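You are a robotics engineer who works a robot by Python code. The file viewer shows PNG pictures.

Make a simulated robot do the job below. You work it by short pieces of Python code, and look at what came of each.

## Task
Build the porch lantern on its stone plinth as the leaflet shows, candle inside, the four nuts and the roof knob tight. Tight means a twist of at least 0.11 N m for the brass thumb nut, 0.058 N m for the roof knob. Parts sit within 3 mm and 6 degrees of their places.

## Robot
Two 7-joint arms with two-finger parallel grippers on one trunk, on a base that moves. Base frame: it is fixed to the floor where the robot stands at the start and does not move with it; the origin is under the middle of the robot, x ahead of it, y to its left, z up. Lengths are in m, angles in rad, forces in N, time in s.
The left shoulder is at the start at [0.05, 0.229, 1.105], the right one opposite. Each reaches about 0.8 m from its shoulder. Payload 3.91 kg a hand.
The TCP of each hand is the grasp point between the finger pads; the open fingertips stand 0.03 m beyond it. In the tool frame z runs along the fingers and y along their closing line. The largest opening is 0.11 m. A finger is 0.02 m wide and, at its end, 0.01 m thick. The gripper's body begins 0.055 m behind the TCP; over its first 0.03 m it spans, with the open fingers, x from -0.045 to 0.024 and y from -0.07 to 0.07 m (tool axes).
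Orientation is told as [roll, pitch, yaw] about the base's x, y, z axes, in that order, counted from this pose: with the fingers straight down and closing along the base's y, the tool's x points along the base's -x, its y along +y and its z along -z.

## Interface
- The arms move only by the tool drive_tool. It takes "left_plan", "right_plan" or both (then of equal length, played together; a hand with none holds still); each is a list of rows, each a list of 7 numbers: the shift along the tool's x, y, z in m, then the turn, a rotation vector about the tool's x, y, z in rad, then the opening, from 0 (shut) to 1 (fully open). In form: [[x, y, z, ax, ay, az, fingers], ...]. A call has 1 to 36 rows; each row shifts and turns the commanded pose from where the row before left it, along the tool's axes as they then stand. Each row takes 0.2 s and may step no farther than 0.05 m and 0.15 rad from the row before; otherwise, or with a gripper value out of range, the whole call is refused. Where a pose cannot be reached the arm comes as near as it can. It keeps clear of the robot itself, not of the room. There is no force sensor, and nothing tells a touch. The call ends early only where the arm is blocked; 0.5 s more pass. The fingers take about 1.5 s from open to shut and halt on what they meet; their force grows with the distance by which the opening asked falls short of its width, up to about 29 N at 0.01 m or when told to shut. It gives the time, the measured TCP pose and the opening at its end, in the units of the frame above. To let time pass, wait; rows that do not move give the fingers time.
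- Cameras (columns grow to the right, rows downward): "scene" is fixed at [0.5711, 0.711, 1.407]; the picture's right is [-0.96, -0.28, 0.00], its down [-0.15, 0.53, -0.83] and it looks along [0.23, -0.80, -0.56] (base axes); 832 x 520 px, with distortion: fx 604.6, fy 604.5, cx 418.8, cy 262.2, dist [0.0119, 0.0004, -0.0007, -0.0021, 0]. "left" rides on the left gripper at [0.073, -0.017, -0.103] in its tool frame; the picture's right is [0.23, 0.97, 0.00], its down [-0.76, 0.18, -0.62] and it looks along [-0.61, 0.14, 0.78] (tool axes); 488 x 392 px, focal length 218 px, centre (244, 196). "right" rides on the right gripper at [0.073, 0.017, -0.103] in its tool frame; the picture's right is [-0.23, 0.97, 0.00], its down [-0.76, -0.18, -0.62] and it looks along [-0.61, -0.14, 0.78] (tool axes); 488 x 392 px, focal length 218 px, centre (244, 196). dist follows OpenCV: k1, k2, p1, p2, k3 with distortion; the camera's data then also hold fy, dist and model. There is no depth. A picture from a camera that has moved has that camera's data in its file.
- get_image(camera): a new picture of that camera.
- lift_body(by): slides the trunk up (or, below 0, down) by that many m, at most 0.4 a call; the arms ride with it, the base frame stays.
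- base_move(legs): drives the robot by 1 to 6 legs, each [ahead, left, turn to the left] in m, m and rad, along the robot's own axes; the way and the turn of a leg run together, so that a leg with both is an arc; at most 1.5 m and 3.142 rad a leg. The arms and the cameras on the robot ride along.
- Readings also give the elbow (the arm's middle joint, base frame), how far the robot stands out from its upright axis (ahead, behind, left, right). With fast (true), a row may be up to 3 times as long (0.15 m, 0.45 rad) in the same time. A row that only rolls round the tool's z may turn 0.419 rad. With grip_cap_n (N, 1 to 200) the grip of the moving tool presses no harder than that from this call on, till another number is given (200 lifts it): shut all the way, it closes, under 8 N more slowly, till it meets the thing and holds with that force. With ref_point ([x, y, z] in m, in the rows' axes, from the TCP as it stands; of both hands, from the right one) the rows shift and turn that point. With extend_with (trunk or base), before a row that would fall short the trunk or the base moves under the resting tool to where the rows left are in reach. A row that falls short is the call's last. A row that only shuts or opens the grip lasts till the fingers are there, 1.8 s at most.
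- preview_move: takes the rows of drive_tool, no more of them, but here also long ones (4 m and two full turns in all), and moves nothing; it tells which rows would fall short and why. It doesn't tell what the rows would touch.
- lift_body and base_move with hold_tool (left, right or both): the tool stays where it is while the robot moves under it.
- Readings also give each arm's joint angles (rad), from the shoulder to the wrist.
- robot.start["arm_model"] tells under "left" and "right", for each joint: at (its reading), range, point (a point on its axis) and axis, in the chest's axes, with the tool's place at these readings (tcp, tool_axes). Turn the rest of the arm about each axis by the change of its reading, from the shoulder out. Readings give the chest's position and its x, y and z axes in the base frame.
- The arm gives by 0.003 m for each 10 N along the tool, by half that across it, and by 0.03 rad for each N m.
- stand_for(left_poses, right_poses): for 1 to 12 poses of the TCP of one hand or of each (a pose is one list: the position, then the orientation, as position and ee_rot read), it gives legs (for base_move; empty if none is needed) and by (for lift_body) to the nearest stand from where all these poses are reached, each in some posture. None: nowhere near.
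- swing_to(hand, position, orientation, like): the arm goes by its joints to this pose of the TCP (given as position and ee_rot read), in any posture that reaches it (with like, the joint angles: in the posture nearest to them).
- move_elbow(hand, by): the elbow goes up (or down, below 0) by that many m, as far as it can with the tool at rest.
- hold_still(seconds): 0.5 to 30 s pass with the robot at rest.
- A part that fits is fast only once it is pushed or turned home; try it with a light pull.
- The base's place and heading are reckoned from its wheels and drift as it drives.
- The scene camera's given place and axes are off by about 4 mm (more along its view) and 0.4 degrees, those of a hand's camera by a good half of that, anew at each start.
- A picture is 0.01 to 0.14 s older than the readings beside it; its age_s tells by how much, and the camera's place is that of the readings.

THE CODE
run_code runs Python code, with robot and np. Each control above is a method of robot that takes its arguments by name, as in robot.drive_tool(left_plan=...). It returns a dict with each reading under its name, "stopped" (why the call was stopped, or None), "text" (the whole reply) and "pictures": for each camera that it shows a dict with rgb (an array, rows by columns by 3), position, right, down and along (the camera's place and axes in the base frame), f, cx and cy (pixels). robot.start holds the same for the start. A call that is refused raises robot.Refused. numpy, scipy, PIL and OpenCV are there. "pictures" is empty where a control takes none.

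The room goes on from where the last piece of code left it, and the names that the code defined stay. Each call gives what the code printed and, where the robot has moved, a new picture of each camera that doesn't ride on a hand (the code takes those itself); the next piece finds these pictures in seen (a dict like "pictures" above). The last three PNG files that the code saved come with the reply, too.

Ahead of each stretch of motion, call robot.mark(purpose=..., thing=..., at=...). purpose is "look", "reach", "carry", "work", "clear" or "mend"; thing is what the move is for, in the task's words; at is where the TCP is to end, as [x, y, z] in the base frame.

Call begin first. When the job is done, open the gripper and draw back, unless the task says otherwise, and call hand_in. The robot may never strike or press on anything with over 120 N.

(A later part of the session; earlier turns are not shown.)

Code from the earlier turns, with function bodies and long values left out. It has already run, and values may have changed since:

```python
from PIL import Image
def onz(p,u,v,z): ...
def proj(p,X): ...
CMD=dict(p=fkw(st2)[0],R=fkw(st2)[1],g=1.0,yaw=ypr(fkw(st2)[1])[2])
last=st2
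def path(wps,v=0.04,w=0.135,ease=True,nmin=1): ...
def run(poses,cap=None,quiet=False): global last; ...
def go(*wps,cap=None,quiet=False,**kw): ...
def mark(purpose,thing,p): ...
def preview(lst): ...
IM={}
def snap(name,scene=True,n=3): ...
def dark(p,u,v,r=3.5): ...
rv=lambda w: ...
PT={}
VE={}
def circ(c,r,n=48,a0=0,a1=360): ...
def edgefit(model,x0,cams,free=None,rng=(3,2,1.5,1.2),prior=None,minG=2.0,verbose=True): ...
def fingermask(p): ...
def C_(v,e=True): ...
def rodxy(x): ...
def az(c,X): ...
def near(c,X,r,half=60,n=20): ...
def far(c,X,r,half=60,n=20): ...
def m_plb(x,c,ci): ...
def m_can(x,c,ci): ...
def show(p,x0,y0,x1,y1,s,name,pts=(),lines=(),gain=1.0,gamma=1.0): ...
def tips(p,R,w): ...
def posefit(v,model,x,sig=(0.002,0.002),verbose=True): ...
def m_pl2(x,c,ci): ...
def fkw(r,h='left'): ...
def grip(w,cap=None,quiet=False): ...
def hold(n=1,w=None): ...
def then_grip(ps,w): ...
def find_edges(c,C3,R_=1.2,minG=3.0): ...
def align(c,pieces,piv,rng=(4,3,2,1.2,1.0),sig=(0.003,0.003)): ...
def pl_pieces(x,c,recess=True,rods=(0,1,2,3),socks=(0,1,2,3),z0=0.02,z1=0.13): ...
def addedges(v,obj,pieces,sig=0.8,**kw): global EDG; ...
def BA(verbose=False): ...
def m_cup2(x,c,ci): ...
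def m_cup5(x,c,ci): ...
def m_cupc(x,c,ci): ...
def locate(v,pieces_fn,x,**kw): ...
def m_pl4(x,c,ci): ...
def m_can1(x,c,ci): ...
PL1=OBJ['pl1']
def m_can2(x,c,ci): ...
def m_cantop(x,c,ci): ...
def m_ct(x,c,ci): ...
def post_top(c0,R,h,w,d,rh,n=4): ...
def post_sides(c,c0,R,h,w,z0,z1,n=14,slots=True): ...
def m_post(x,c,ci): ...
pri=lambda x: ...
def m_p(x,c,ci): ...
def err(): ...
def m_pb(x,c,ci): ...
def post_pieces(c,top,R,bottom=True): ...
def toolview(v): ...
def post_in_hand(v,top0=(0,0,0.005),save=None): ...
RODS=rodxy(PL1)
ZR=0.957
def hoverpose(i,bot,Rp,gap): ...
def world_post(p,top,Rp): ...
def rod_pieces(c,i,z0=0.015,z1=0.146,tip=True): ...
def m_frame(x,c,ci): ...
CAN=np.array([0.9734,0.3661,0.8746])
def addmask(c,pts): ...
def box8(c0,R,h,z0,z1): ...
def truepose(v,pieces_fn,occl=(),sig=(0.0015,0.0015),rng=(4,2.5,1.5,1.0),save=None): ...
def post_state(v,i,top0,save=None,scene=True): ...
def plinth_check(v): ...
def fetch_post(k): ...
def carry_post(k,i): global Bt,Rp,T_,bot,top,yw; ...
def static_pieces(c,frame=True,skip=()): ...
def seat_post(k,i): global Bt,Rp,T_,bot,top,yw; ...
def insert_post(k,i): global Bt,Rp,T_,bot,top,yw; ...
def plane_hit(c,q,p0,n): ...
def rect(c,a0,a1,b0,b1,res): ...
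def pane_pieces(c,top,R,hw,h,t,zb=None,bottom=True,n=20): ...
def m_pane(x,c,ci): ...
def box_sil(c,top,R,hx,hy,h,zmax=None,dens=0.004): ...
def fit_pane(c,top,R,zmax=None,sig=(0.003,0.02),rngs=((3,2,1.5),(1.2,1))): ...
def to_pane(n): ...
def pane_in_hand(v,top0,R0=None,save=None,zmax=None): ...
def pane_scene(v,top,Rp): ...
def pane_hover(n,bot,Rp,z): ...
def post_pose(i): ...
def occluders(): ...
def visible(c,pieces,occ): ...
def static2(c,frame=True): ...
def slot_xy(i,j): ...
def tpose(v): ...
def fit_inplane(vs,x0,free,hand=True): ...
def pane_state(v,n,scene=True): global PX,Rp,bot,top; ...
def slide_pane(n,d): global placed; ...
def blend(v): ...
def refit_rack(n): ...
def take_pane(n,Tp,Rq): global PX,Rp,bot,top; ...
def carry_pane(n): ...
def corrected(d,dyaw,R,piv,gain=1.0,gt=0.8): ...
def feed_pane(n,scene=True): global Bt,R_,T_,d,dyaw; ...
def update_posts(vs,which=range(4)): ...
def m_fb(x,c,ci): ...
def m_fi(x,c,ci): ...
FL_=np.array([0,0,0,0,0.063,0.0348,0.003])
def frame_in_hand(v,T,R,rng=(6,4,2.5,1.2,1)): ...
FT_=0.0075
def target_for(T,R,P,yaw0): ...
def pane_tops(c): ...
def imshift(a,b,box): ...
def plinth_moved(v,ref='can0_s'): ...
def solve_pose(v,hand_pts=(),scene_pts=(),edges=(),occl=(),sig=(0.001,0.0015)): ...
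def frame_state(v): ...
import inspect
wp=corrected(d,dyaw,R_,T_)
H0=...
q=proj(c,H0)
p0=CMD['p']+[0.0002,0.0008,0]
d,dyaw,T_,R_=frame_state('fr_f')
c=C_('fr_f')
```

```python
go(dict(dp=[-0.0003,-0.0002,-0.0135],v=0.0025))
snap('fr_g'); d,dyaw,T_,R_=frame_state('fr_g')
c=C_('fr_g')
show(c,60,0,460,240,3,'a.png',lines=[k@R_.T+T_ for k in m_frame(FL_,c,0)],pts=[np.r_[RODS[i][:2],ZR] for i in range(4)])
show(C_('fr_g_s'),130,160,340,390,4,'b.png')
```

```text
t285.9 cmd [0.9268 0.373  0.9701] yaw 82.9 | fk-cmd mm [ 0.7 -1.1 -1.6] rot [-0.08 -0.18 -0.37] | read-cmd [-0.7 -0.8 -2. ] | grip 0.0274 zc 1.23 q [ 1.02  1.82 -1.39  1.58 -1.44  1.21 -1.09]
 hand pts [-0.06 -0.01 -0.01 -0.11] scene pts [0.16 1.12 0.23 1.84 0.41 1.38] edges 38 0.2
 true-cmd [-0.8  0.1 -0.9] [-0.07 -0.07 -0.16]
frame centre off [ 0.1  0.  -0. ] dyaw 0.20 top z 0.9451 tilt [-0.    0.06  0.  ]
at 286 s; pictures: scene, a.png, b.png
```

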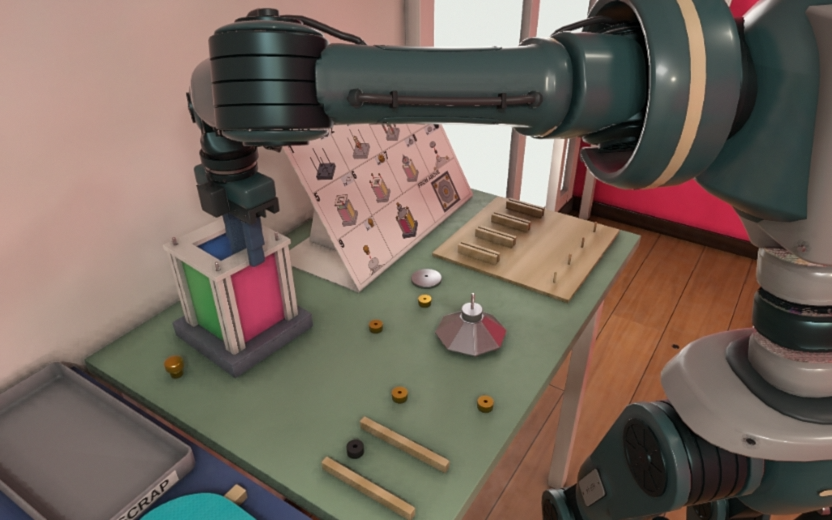

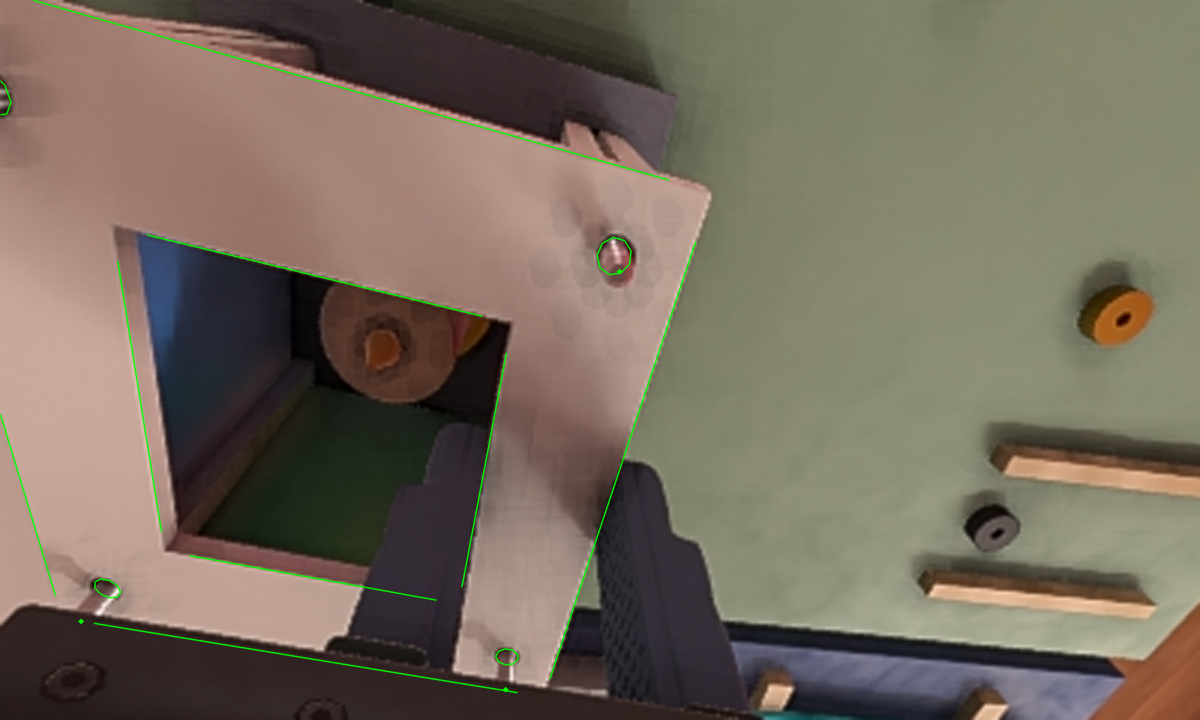

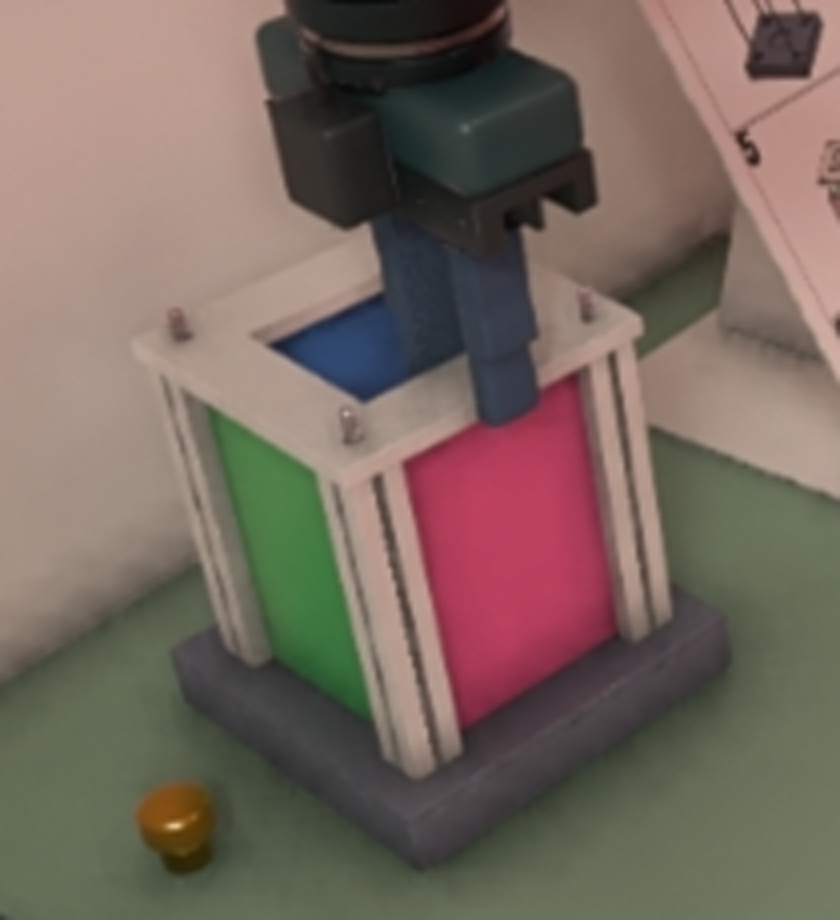

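```python
print(last['text'])
n2=PT['n2']; print(PT)
preview([(0.9268,0.373,1.01,90),(0.80,0.36,1.0,140),(n2[0],n2[1],0.87,190),(n2[0],n2[1],0.81,190),(0.8,0.39,0.98,250),(RODS[3][0],RODS[3][1],1.01,305),(RODS[3][0],RODS[3][1],0.98,305)])
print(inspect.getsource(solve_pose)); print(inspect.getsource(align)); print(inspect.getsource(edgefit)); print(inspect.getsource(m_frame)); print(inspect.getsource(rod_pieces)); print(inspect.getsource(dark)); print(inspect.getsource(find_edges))
```

```text
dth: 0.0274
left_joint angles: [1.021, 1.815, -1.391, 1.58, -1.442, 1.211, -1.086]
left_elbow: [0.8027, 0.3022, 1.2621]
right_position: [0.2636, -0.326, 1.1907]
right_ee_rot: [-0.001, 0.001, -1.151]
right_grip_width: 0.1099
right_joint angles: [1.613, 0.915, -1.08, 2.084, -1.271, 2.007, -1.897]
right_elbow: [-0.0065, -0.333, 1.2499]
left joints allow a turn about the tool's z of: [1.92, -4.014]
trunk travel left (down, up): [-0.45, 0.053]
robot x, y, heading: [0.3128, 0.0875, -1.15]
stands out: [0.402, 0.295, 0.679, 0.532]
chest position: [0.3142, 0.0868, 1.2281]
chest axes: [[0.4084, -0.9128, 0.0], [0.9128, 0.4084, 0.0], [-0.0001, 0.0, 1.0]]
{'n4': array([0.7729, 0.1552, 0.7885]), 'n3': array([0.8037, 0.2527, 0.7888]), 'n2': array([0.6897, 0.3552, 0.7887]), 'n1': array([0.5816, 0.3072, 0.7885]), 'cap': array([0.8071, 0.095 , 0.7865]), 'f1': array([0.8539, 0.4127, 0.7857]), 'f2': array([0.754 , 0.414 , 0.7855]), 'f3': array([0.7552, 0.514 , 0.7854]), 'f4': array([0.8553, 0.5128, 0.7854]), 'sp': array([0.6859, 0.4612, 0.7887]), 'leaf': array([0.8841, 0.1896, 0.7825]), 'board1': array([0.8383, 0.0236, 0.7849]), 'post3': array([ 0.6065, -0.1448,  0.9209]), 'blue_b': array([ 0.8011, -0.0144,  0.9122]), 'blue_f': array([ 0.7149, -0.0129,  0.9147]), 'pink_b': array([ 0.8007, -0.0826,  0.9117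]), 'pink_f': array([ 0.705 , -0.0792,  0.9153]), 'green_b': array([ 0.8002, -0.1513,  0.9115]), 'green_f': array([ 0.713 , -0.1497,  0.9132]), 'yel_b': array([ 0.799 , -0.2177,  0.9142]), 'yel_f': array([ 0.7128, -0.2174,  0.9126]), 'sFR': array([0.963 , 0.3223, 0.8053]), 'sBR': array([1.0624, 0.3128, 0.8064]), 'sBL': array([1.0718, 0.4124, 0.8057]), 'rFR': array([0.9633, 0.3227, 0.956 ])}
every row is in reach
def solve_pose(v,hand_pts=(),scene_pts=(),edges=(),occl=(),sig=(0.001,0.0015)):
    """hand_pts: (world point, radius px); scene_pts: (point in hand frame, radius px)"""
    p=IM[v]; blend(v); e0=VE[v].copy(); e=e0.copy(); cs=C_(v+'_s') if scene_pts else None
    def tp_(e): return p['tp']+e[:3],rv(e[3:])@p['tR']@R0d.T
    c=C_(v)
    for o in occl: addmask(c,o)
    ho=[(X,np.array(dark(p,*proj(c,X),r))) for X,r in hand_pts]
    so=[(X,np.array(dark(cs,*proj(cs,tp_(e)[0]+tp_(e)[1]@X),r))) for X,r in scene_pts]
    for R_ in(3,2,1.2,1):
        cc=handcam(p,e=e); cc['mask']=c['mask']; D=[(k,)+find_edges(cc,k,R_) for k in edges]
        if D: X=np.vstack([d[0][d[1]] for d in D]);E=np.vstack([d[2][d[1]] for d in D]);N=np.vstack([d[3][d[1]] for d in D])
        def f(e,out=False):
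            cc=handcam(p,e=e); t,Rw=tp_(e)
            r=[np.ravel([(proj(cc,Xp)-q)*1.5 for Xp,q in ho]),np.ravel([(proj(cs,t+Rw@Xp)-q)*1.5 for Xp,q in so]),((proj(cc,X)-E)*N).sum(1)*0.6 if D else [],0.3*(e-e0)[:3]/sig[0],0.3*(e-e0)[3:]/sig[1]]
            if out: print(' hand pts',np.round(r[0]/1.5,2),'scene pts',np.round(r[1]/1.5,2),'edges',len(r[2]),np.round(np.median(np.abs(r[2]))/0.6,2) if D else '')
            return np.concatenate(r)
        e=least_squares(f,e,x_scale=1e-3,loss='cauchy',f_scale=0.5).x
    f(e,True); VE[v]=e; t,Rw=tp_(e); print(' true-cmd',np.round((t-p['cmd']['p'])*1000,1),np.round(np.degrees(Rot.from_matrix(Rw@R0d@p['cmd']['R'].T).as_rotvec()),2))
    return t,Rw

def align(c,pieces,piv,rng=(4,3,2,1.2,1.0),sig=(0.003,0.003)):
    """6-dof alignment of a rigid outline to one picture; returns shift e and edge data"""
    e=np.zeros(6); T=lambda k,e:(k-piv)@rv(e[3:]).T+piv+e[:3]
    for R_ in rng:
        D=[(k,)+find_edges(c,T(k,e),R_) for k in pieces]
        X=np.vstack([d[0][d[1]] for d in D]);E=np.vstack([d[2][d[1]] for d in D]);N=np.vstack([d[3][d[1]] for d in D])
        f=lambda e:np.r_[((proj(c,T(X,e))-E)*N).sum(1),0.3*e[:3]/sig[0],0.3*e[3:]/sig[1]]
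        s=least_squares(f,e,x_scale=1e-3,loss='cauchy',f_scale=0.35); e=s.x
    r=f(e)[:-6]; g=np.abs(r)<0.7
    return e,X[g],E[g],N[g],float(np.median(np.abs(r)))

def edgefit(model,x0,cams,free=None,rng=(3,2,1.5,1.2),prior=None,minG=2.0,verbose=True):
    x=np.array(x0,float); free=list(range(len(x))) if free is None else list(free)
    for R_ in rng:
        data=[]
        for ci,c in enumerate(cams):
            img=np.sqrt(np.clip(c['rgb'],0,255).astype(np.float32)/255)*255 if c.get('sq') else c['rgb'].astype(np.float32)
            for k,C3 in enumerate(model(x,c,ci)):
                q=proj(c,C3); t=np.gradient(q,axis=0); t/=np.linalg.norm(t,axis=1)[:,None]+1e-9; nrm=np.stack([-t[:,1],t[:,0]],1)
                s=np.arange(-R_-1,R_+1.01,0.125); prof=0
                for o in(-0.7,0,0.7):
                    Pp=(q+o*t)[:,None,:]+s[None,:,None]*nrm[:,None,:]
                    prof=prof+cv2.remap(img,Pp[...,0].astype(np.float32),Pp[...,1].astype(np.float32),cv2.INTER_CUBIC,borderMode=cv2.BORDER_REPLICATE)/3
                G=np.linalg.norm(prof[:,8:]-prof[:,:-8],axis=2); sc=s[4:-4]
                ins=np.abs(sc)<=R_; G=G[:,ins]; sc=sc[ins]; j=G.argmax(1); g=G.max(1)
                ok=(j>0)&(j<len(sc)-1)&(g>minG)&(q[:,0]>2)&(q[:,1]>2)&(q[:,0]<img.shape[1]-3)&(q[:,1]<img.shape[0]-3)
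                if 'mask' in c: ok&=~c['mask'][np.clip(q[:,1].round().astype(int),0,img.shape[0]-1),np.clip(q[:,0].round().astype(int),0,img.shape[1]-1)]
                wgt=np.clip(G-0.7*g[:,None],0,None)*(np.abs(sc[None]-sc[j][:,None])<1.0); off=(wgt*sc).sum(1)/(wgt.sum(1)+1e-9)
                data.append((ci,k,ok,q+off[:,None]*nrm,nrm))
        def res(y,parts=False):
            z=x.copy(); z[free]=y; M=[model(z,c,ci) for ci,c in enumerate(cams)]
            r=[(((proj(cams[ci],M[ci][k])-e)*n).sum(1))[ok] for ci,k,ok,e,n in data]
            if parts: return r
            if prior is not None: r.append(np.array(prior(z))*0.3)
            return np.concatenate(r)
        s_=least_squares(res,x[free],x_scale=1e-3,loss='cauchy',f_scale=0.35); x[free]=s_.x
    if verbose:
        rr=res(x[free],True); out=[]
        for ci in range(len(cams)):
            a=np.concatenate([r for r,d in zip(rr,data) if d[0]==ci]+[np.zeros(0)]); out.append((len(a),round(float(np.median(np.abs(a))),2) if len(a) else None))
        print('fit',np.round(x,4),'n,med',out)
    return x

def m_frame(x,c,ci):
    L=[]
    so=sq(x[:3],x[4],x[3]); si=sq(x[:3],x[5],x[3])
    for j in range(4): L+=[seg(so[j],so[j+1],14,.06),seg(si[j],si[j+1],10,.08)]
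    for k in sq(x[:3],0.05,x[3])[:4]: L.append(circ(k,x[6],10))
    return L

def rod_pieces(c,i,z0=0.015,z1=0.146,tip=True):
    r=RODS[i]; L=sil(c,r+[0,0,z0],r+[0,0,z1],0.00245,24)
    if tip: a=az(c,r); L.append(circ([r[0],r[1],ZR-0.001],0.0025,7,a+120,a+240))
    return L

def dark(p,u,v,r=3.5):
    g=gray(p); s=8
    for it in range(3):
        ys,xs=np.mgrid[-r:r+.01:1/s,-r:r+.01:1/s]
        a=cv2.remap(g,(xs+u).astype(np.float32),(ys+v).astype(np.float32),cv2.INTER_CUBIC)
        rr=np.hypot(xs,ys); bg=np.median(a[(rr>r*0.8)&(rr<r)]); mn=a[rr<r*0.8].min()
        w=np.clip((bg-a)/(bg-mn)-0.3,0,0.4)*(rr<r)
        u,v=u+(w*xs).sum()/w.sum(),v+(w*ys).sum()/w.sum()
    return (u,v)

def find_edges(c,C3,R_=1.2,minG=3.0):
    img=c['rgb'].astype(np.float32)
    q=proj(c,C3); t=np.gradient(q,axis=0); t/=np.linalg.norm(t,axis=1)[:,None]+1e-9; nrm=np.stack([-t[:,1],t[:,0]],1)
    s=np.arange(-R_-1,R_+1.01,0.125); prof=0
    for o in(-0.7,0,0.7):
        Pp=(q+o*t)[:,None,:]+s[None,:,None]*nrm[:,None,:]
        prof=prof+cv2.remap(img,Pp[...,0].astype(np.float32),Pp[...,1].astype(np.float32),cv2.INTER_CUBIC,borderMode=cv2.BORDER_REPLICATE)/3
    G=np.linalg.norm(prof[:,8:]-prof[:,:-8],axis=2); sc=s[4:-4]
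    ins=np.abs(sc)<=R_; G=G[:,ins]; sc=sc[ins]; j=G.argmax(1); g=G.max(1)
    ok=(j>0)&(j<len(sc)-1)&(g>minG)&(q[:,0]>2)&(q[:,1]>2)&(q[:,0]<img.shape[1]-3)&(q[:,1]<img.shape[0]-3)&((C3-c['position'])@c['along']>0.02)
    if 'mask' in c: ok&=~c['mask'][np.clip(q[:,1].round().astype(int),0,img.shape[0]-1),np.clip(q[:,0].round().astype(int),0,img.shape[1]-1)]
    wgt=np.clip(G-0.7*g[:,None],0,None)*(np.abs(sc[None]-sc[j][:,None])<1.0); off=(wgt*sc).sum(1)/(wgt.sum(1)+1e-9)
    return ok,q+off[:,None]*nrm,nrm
at 286 s; pictures: scene
```

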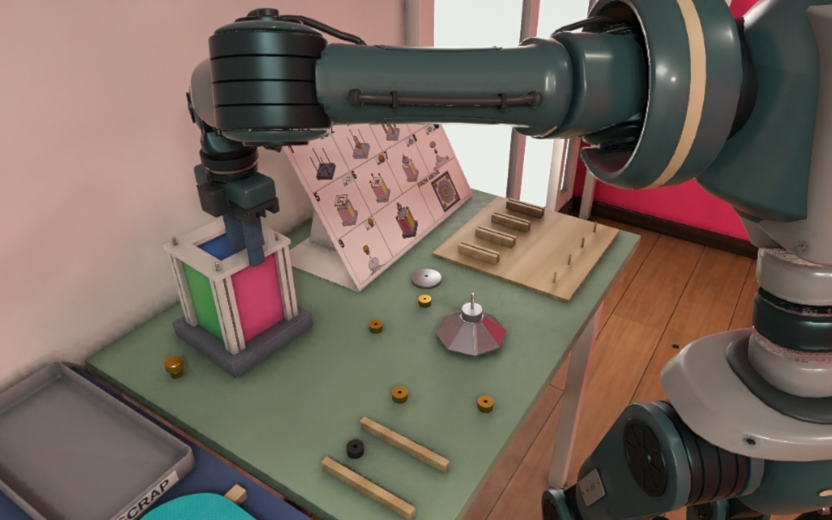

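```python
pe=CMD['p']+[-0.012,0,0.04]
mark('clear','top frame',pe)
grip(0.042,quiet=True)
go(dict(dp=[0,0,0.014],v=0.006),dict(p=pe,yaw=90,tilt=(0,0),v=0.02))
snap('fr_h'); blend('fr_h')
FR2=np.r_[PL1[:2],0.945,PL1[3],0.063,0.0348,0.003]
def top_pieces(c,nuts=()):
    L=m_frame(FR2,c,0)[:8]
    for i in range(4):
        if i not in nuts: L+=rod_pieces(c,i,FR2[2]-RODS[i][2]+0.003,ZR-RODS[i][2]-0.002)
    return L
print(RODS)
tp,Rt=truepose('fr_h',lambda c:m_frame(FR2,c,0)[:8])
c=C_('fr_h')
show(c,60,0,460,240,3,'a.png',lines=top_pieces(c))
show(C_('fr_h_s'),130,160,340,390,4,'b.png',lines=m_frame(FR2,c,0)[:8])
```

```text
t287.9 cmd [0.9148 0.373  1.0101] yaw 90.0 | fk-cmd mm [ 1.5 -0.9 -3.2] rot [-0.14  0.04  0.03] | read-cmd [-0.5 -2.1 -2.1] | grip 0.0423 zc 1.23 q [ 1.08  1.88 -1.34  1.65 -1.44  1.33 -0.94]
[array([0.9187, 0.3238, 0.8068]), array([1.018 , 0.3118, 0.8068]), array([1.0301, 0.4111, 0.8068]), array([0.9308, 0.4231, 0.8068])]
true-fk [-2.1 -0.   0.8  0.  -7.8  4.4] 66 med 0.10
at 288 s; pictures: scene, a.png, b.png
```

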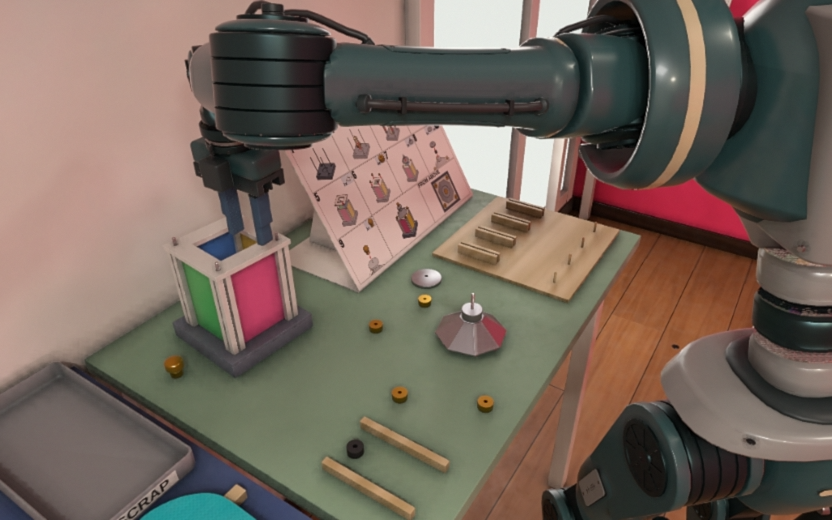

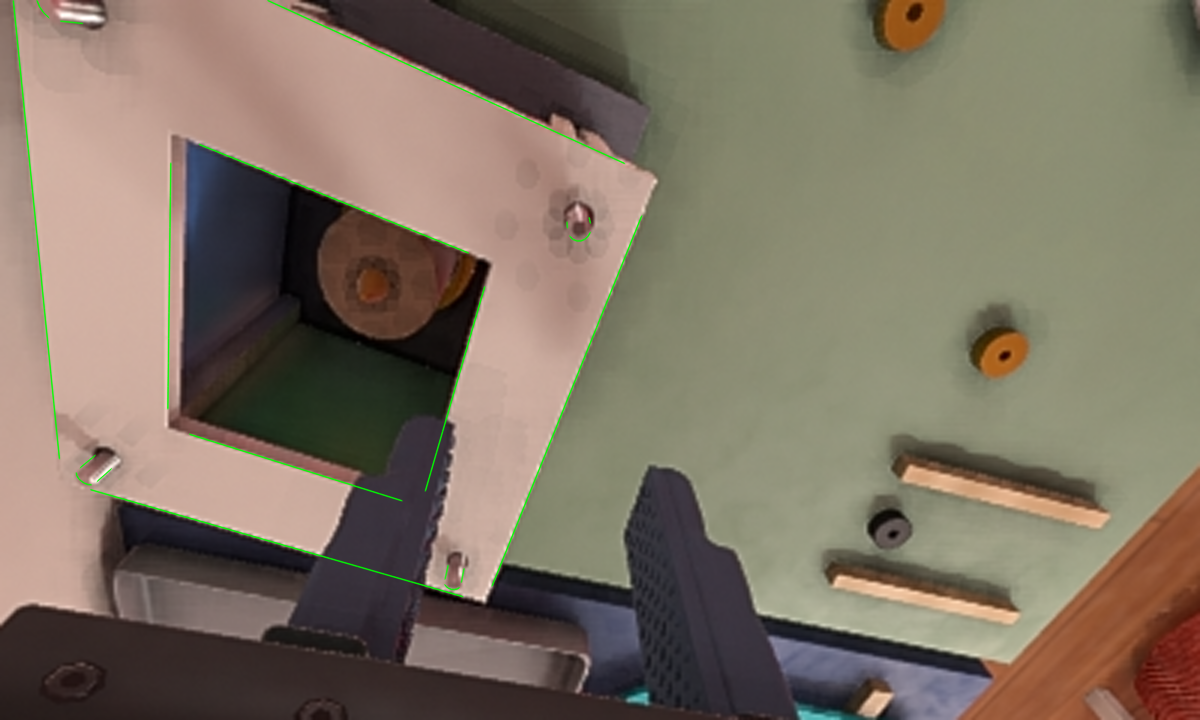

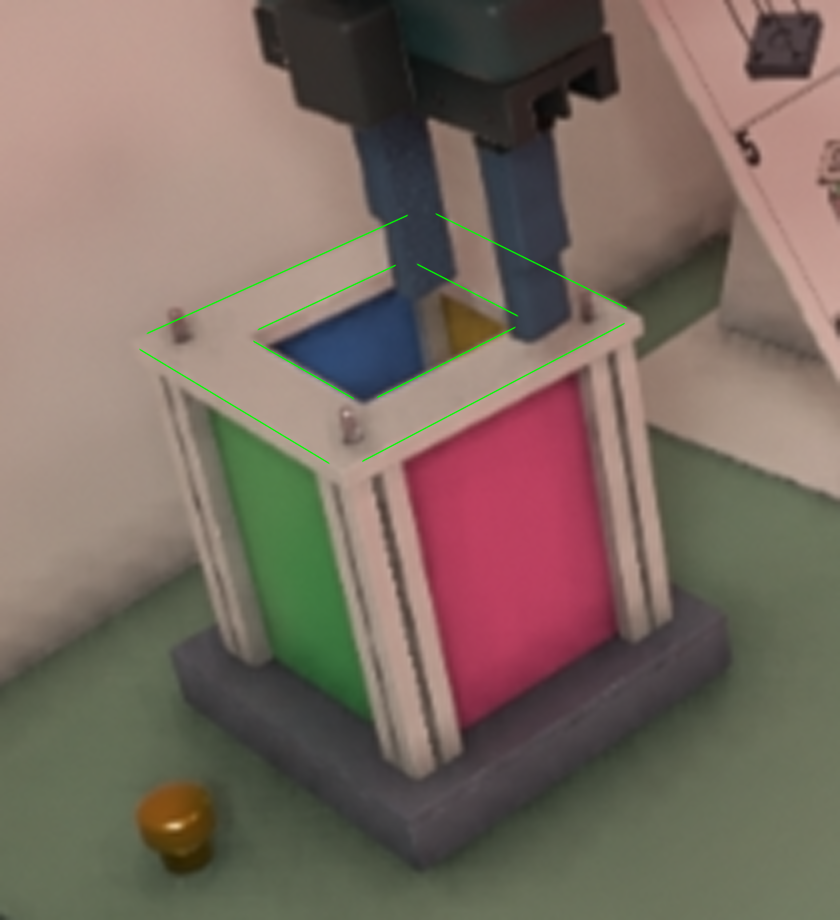

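```python
v='fr_h'
tp,Rw=solve_pose(v,[(PT['n2'],4),(PT['sp'],3),(PT['n3'],4.5)],[],[circ(CAN,0.02,30)]+[k for i in range(4) for k in rod_pieces(C_(v),i,0.141,0.148)[2:]])
c=C_(v)
def mf(x,c,ci):
    L=m_frame(x,c,ci)[:8]; R=rv(np.r_[x[7:9],0]); return [(k-x[:3])@R.T+x[:3] for k in L]
x=edgefit(mf,np.r_[FR2,0,0],[c],free=[0,1,2,3,7,8],rng=(3,2,1.2,1))
print(np.round((x[:3]-FR2[:3])*1000,1),x[3]-FR2[3],np.degrees(x[7:]))
x2=edgefit(mf,np.r_[FR2,0,0],[c],free=[0,1,2,3],rng=(3,2,1.2,1))
print(np.round((x2[:3]-FR2[:3])*1000,1),x2[3]-FR2[3])
out=[]
for i in range(4):
    q=proj(c,np.r_[RODS[i][:2],0.951])
    out.append(show(c,q[0]-20,q[1]-20,q[0]+20,q[1]+20,8,None,lines=[circ(np.r_[RODS[i][:2],ZR],0.0015,30),(circ(np.r_[RODS[i][:2],0.945],0.0025,30),1)]))
Image.fromarray(np.hstack(out)).save('b.png')
show(c,60,0,300,220,5,'a.png',lines=mf(x2,c,0))
print(FL_)
```

```text
hand pts [-0.01 -0.01  0.08 -0.12 -0.02  0.75] scene pts [] edges 39 0.15
 true-cmd [-0.2 -1.  -2.1] [-0.1   0.05  0.03]
fit [ 0.9743  0.3671  0.9449 -0.1256  0.063   0.0348  0.003   0.0004  0.0094] n,med [(69, 0.11)]
[-0.1 -0.3 -0.1] -0.004922165404883605 [0.0234 0.5363]
fit [ 0.9742  0.3672  0.9446 -0.1266  0.063   0.0348  0.003   0.      0.    ] n,med [(67, 0.13)]
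[-0.2 -0.2 -0.4] -0.0058654700216073385
[0.     0.     0.     0.     0.063  0.0348 0.003 ]
at 288 s; pictures: b.png, a.png
```

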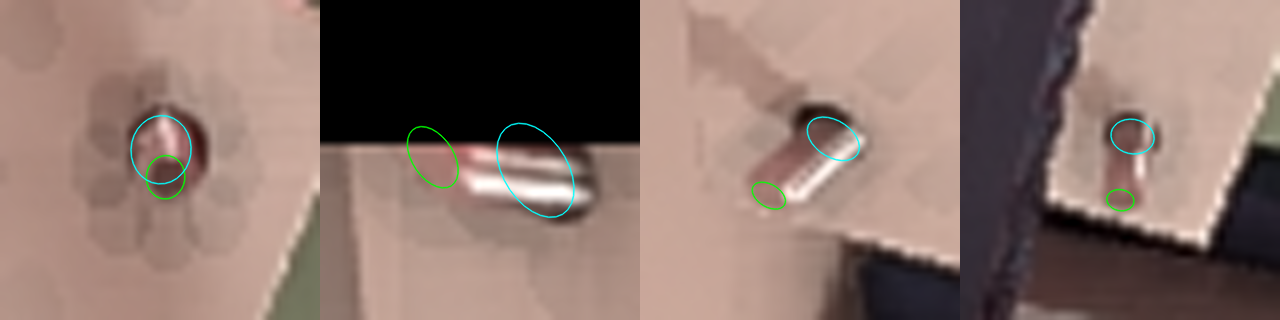

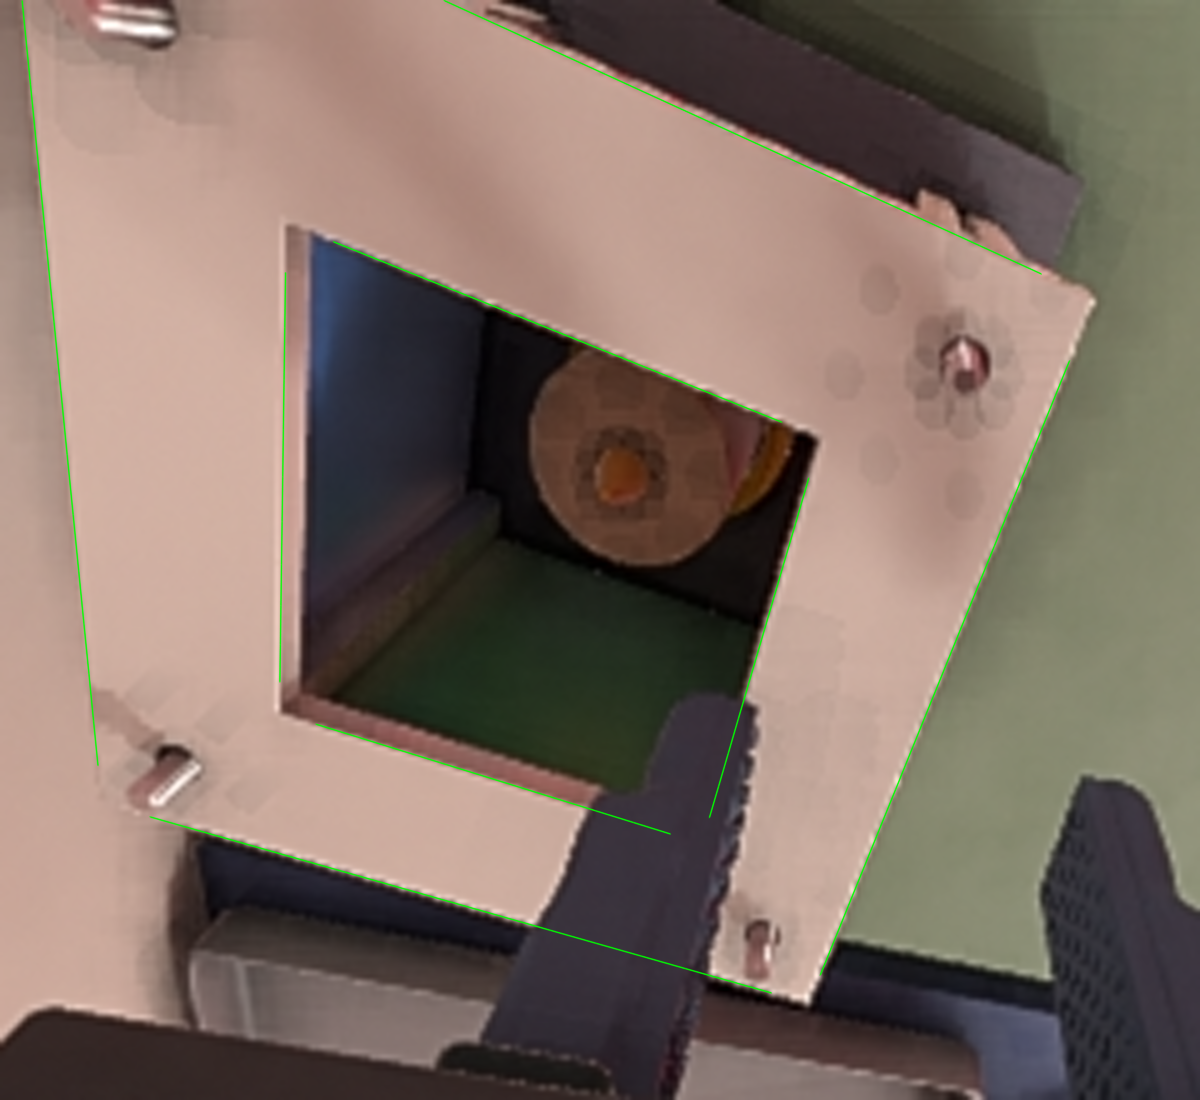

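```python
FR2[:4]=x2[:4]
n2=PT['n2']
mark('reach','brass thumb nut',[n2[0],n2[1],0.811])
go(dict(p=[0.81,0.364,0.995],yaw=128),dict(p=[n2[0],n2[1],0.85],yaw=190),v=0.03)
snap('n2_a'); blend('n2_a'); c=C_('n2_a')
def m_nut(x,c,ci):
    a=az(c,x[:3])
    return [circ(x[:3],x[3],36),circ(x[:3],x[4],14),circ(x[:3]-[0,0,x[5]],x[3],14,a-70,a+70)]
x0=np.r_[n2,0.011,0.0025,0.010]
q=proj(c,n2)
show(c,q[0]-30,q[1]-30,q[0]+30,q[1]+30,14,'a.png',gamma=0.7)
show(c,0,0,488,392,2,'b.png',lines=m_nut(x0,c,0))
```

```text
t291.1 cmd [0.6897 0.3552 0.85  ] yaw 190.0 | fk-cmd mm [-0.4 -0.2 -1.9] rot [-0.29 -0.07 -0.  ] | read-cmd [-0.8  0.5 -2.5] | grip 0.0423 zc 1.23 q [ 1.07  1.94 -2.09  2.28 -2.21  0.73  1.61]
at 291 s; pictures: scene, a.png, b.png
```

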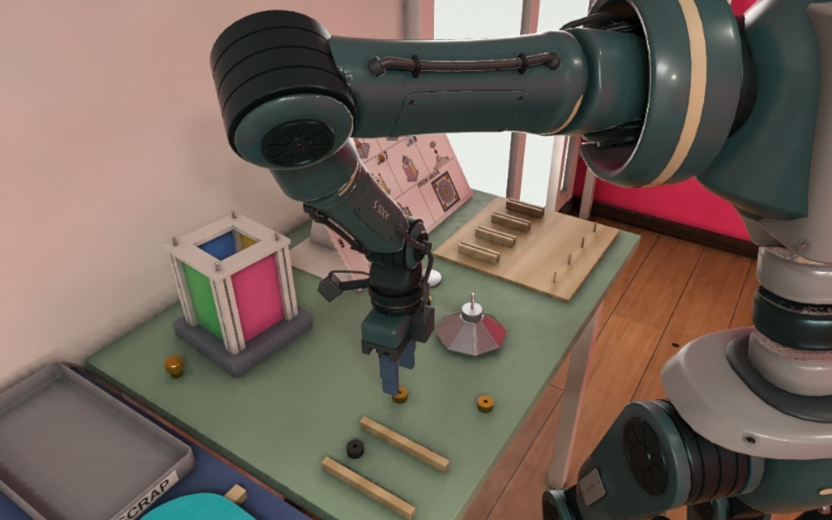

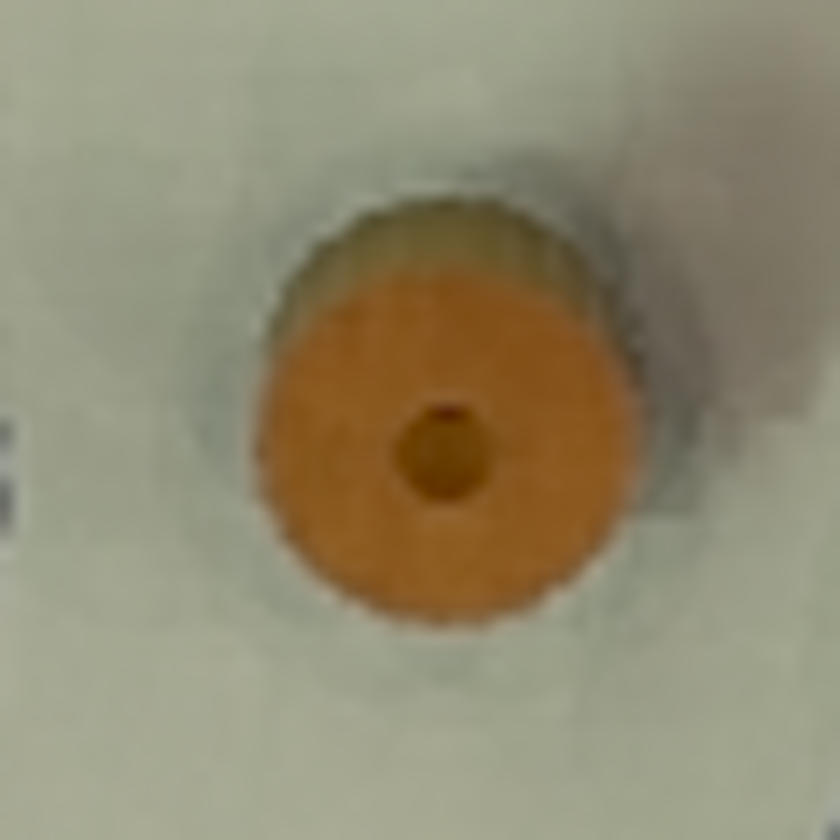

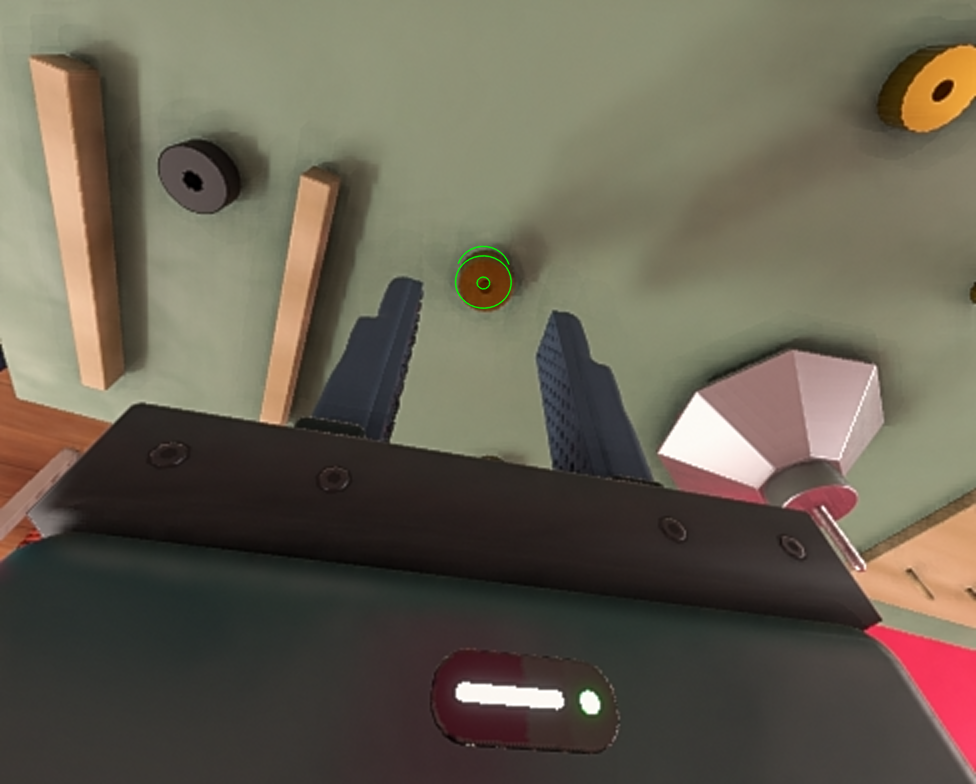

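```python
x=edgefit(m_nut,x0+[-0.0015,0,0,0,0,0],[c],free=[0,1,3,4,5],rng=(3,2,1.2,1))
print(np.round((x[:3]-n2)*1000,1))
print(VE['n2_a'])
show(c,q[0]-30,q[1]-30,q[0]+30,q[1]+30,14,'a.png',gamma=0.7,lines=m_nut(x,c,0))
tp,Rw=tpose('n2_a'); print(tp, (x[:3]-tp)*1000)
for k in ['sp','n3']:
    qq=proj(c,PT[k]); o=dark(c,*qq,7); print(k,qq,o,np.round((onz(c,o[0],o[1],PT[k][2])-PT[k])*1000,1) if True else '')
```

```text
fit [0.6886 0.3537 0.7887 0.0109 0.0029 0.0107] n,med [(62, 0.1)]
[-1.1 -1.5  0. ]
[0.0002 0.0001 0.0011 0.0025 0.0006 0.    ]
[0.6895 0.3551 0.8493] [ -0.9451  -1.4034 -60.5296]
sp [95.6711 88.1118] (np.float64(95.98445189766026), np.float64(90.0534707366286)) [-1.2 -0.2  0. ]
n3 [469.2595  42.0412] (np.float64(470.87375948063544), np.float64(44.83158104618321)) [-0.5 -2.3  0. ]
at 291 s; pictures: a.png
```

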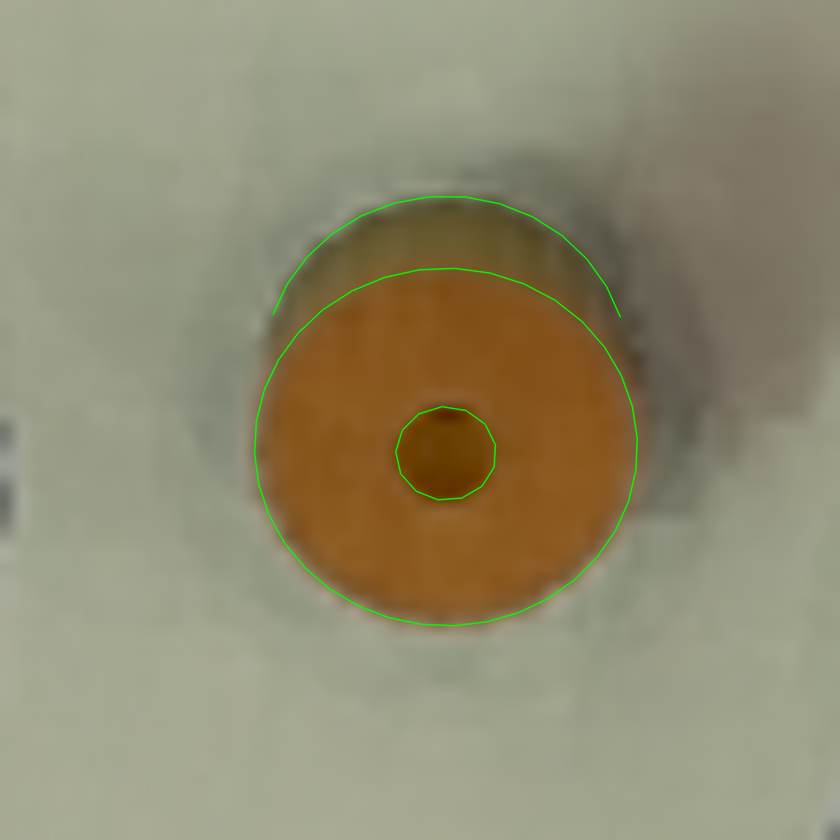

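```python
NR,NH,NT=0.011,0.0029,0.010
def nut_in_hand(v,z0=-0.023,free=(0,1,2),xy=(0,0),save='a.png',quiet=False):
    c=toolview(v); c['mask']=fingermask(IM[v])
    x=np.r_[xy[0],xy[1],z0,NR,NH,NT]
    x=edgefit(m_nut,x,[c],free=[0,1],rng=(5,3,2),verbose=False)
    x=edgefit(m_nut,x,[c],free=list(free),rng=(2,1.2,1),verbose=not quiet)
    q=proj(c,x[:3])
    if save: show(c,q[0]-40,q[1]-35,q[0]+40,q[1]+35,10,save,gamma=0.7,lines=m_nut(x,c,0))
    return x[:3]
go(dict(p=[n2[0]-0.0006,n2[1]-0.0013,0.8125],g=0.034,v=0.007))
snap('n2_b'); print(nut_in_hand('n2_b')*1000)
print(nut_in_hand('n2_b',free=(0,1),z0=-0.0222,save=None)*1000)
cs=C_('n2_b_s'); q=proj(cs,n2); show(cs,q[0]-40,q[1]-50,q[0]+40,q[1]+25,10,'b.png')
```

```text
t293.0 cmd [0.6891 0.3539 0.8125] yaw 190.0 | fk-cmd mm [-0.4 -0.3 -1.1] rot [-0.34 -0.01 -0.1 ] | read-cmd [-0.4  0.9 -1.4] | grip 0.0342 zc 1.23 q [ 1.08  1.81 -2.2   2.18 -2.33  0.65  1.75]
fit [ 0.0001 -0.     -0.024   0.011   0.0029  0.01  ] n,med [(62, 0.23)]
[  0.1078  -0.0354 -23.9551]
fit [-0.0008 -0.0002 -0.0222  0.011   0.0029  0.01  ] n,med [(62, 0.27)]
[ -0.8496  -0.2431 -22.2   ]
at 293 s; pictures: scene, a.png, b.png
```

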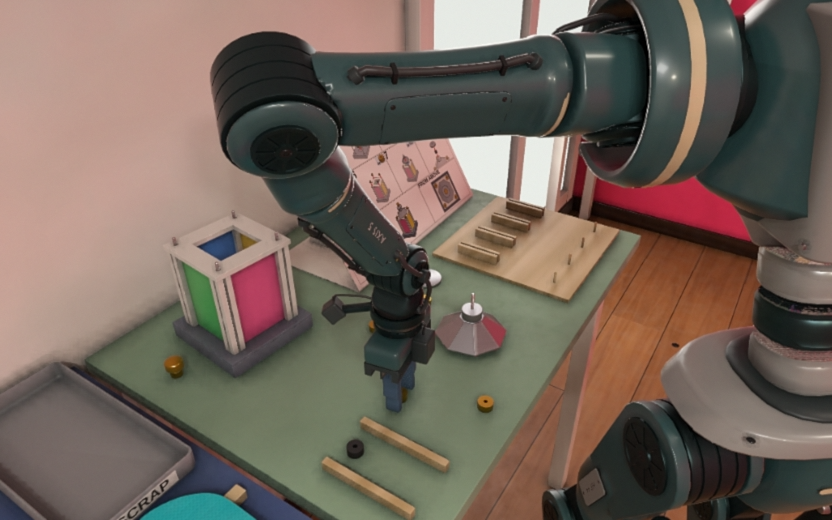

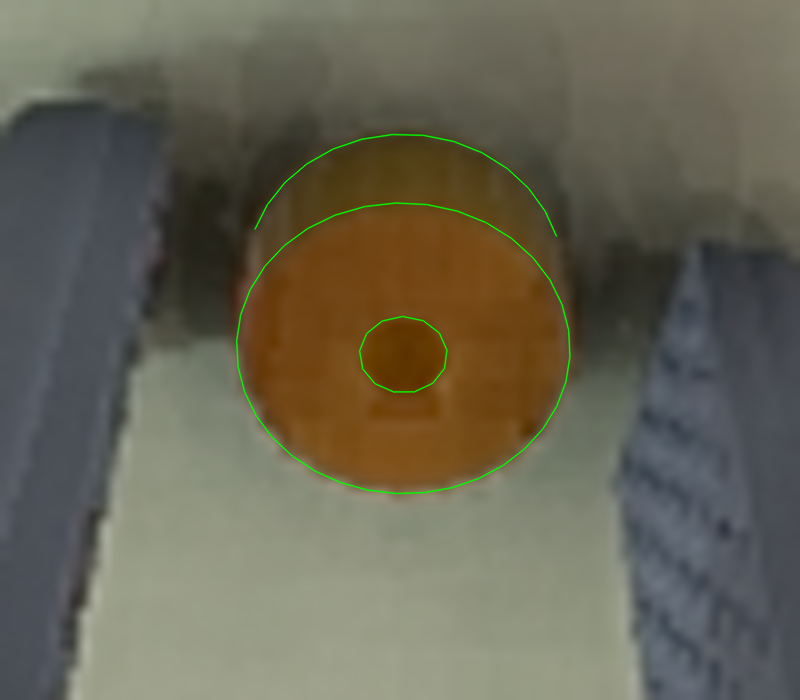

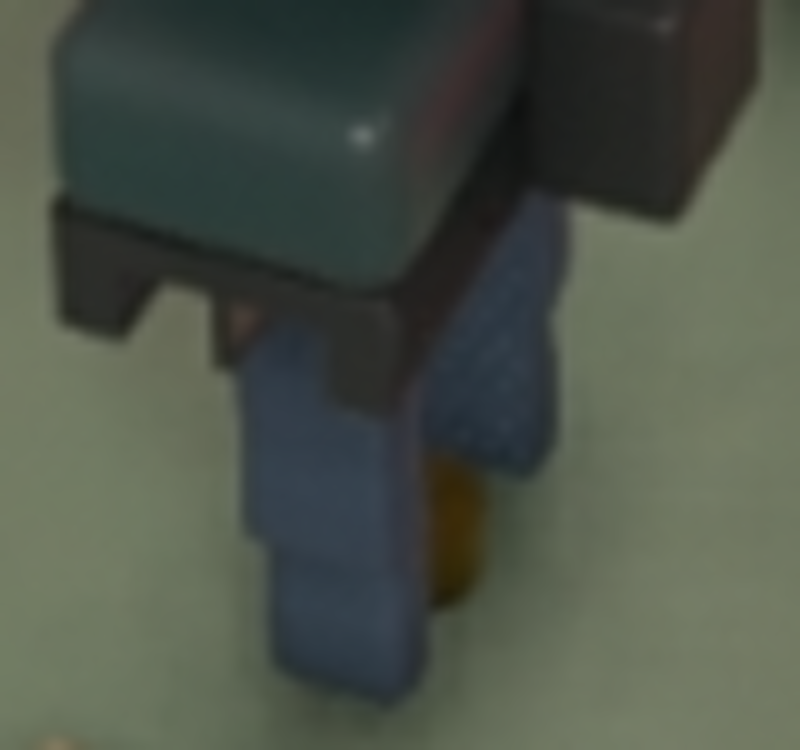

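```python
run(then_grip(path([dict(dp=[-0.0002,0,-0.0015],v=0.002)]),0.014))
snap('n2_c'); Tn=nut_in_hand('n2_c',save='b.png'); print(Tn*1000)
r3=RODS[3]
mark('carry','brass thumb nut',[r3[0],r3[1],0.985])
go(dict(dp=[0.004,0.001,0.03],yaw=195,v=0.015),dict(p=[0.80,0.385,0.985],yaw=250),dict(p=[0.895,0.414,1.018],yaw=295),dict(p=[r3[0],r3[1],1.012],yaw=305,v=0.012),v=0.035)
snap('n2_d'); blend('n2_d'); c=C_('n2_d')
print(nut_in_hand('n2_d',save=None)*1000)
show(c,60,0,460,240,3,'a.png',lines=top_pieces(c))
print(last['text'].split('\n')[-9:-5])
```

```text
t293.9 cmd [0.6889 0.3539 0.811 ] yaw 190.0 | fk-cmd mm [ 1.  -1.3 -0.8] rot [-0.14 -0.08  0.03] | read-cmd [ 1.1 -0.9 -1.8] | grip 0.0209 zc 1.23 q [ 1.08  1.8  -2.2   2.18 -2.33  0.65  1.76]
fit [ 0.      0.0003 -0.0227  0.011   0.0029  0.01  ] n,med [(38, 0.29)]
[  0.0179   0.2965 -22.6924]
t298.4 cmd [0.9308 0.4231 1.012 ] yaw 305.0 | fk-cmd mm [-0.7 -0.8 -2.2] rot [-0.02 -0.35 -0.04] | read-cmd [-2.7  0.1 -2.3] | grip 0.0209 zc 1.23 q [ 1.17  1.91 -1.43  1.52 -1.43  1.34  2.65]
fit [ 0.0005  0.0005 -0.0233  0.011   0.0029  0.01  ] n,med [(41, 0.22)]
[  0.4689   0.4546 -23.341 ]
['right_grip_width: 0.1099', 'right_joint angles: [1.611, 0.915, -1.08, 2.086, -1.271, 2.005, -1.897]', 'right_elbow: [-0.0067, -0.3312, 1.2433]', "left joints allow a turn about the tool's z of: [5.585, -0.349]"]
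at 298 s; pictures: scene, b.png, a.png
```

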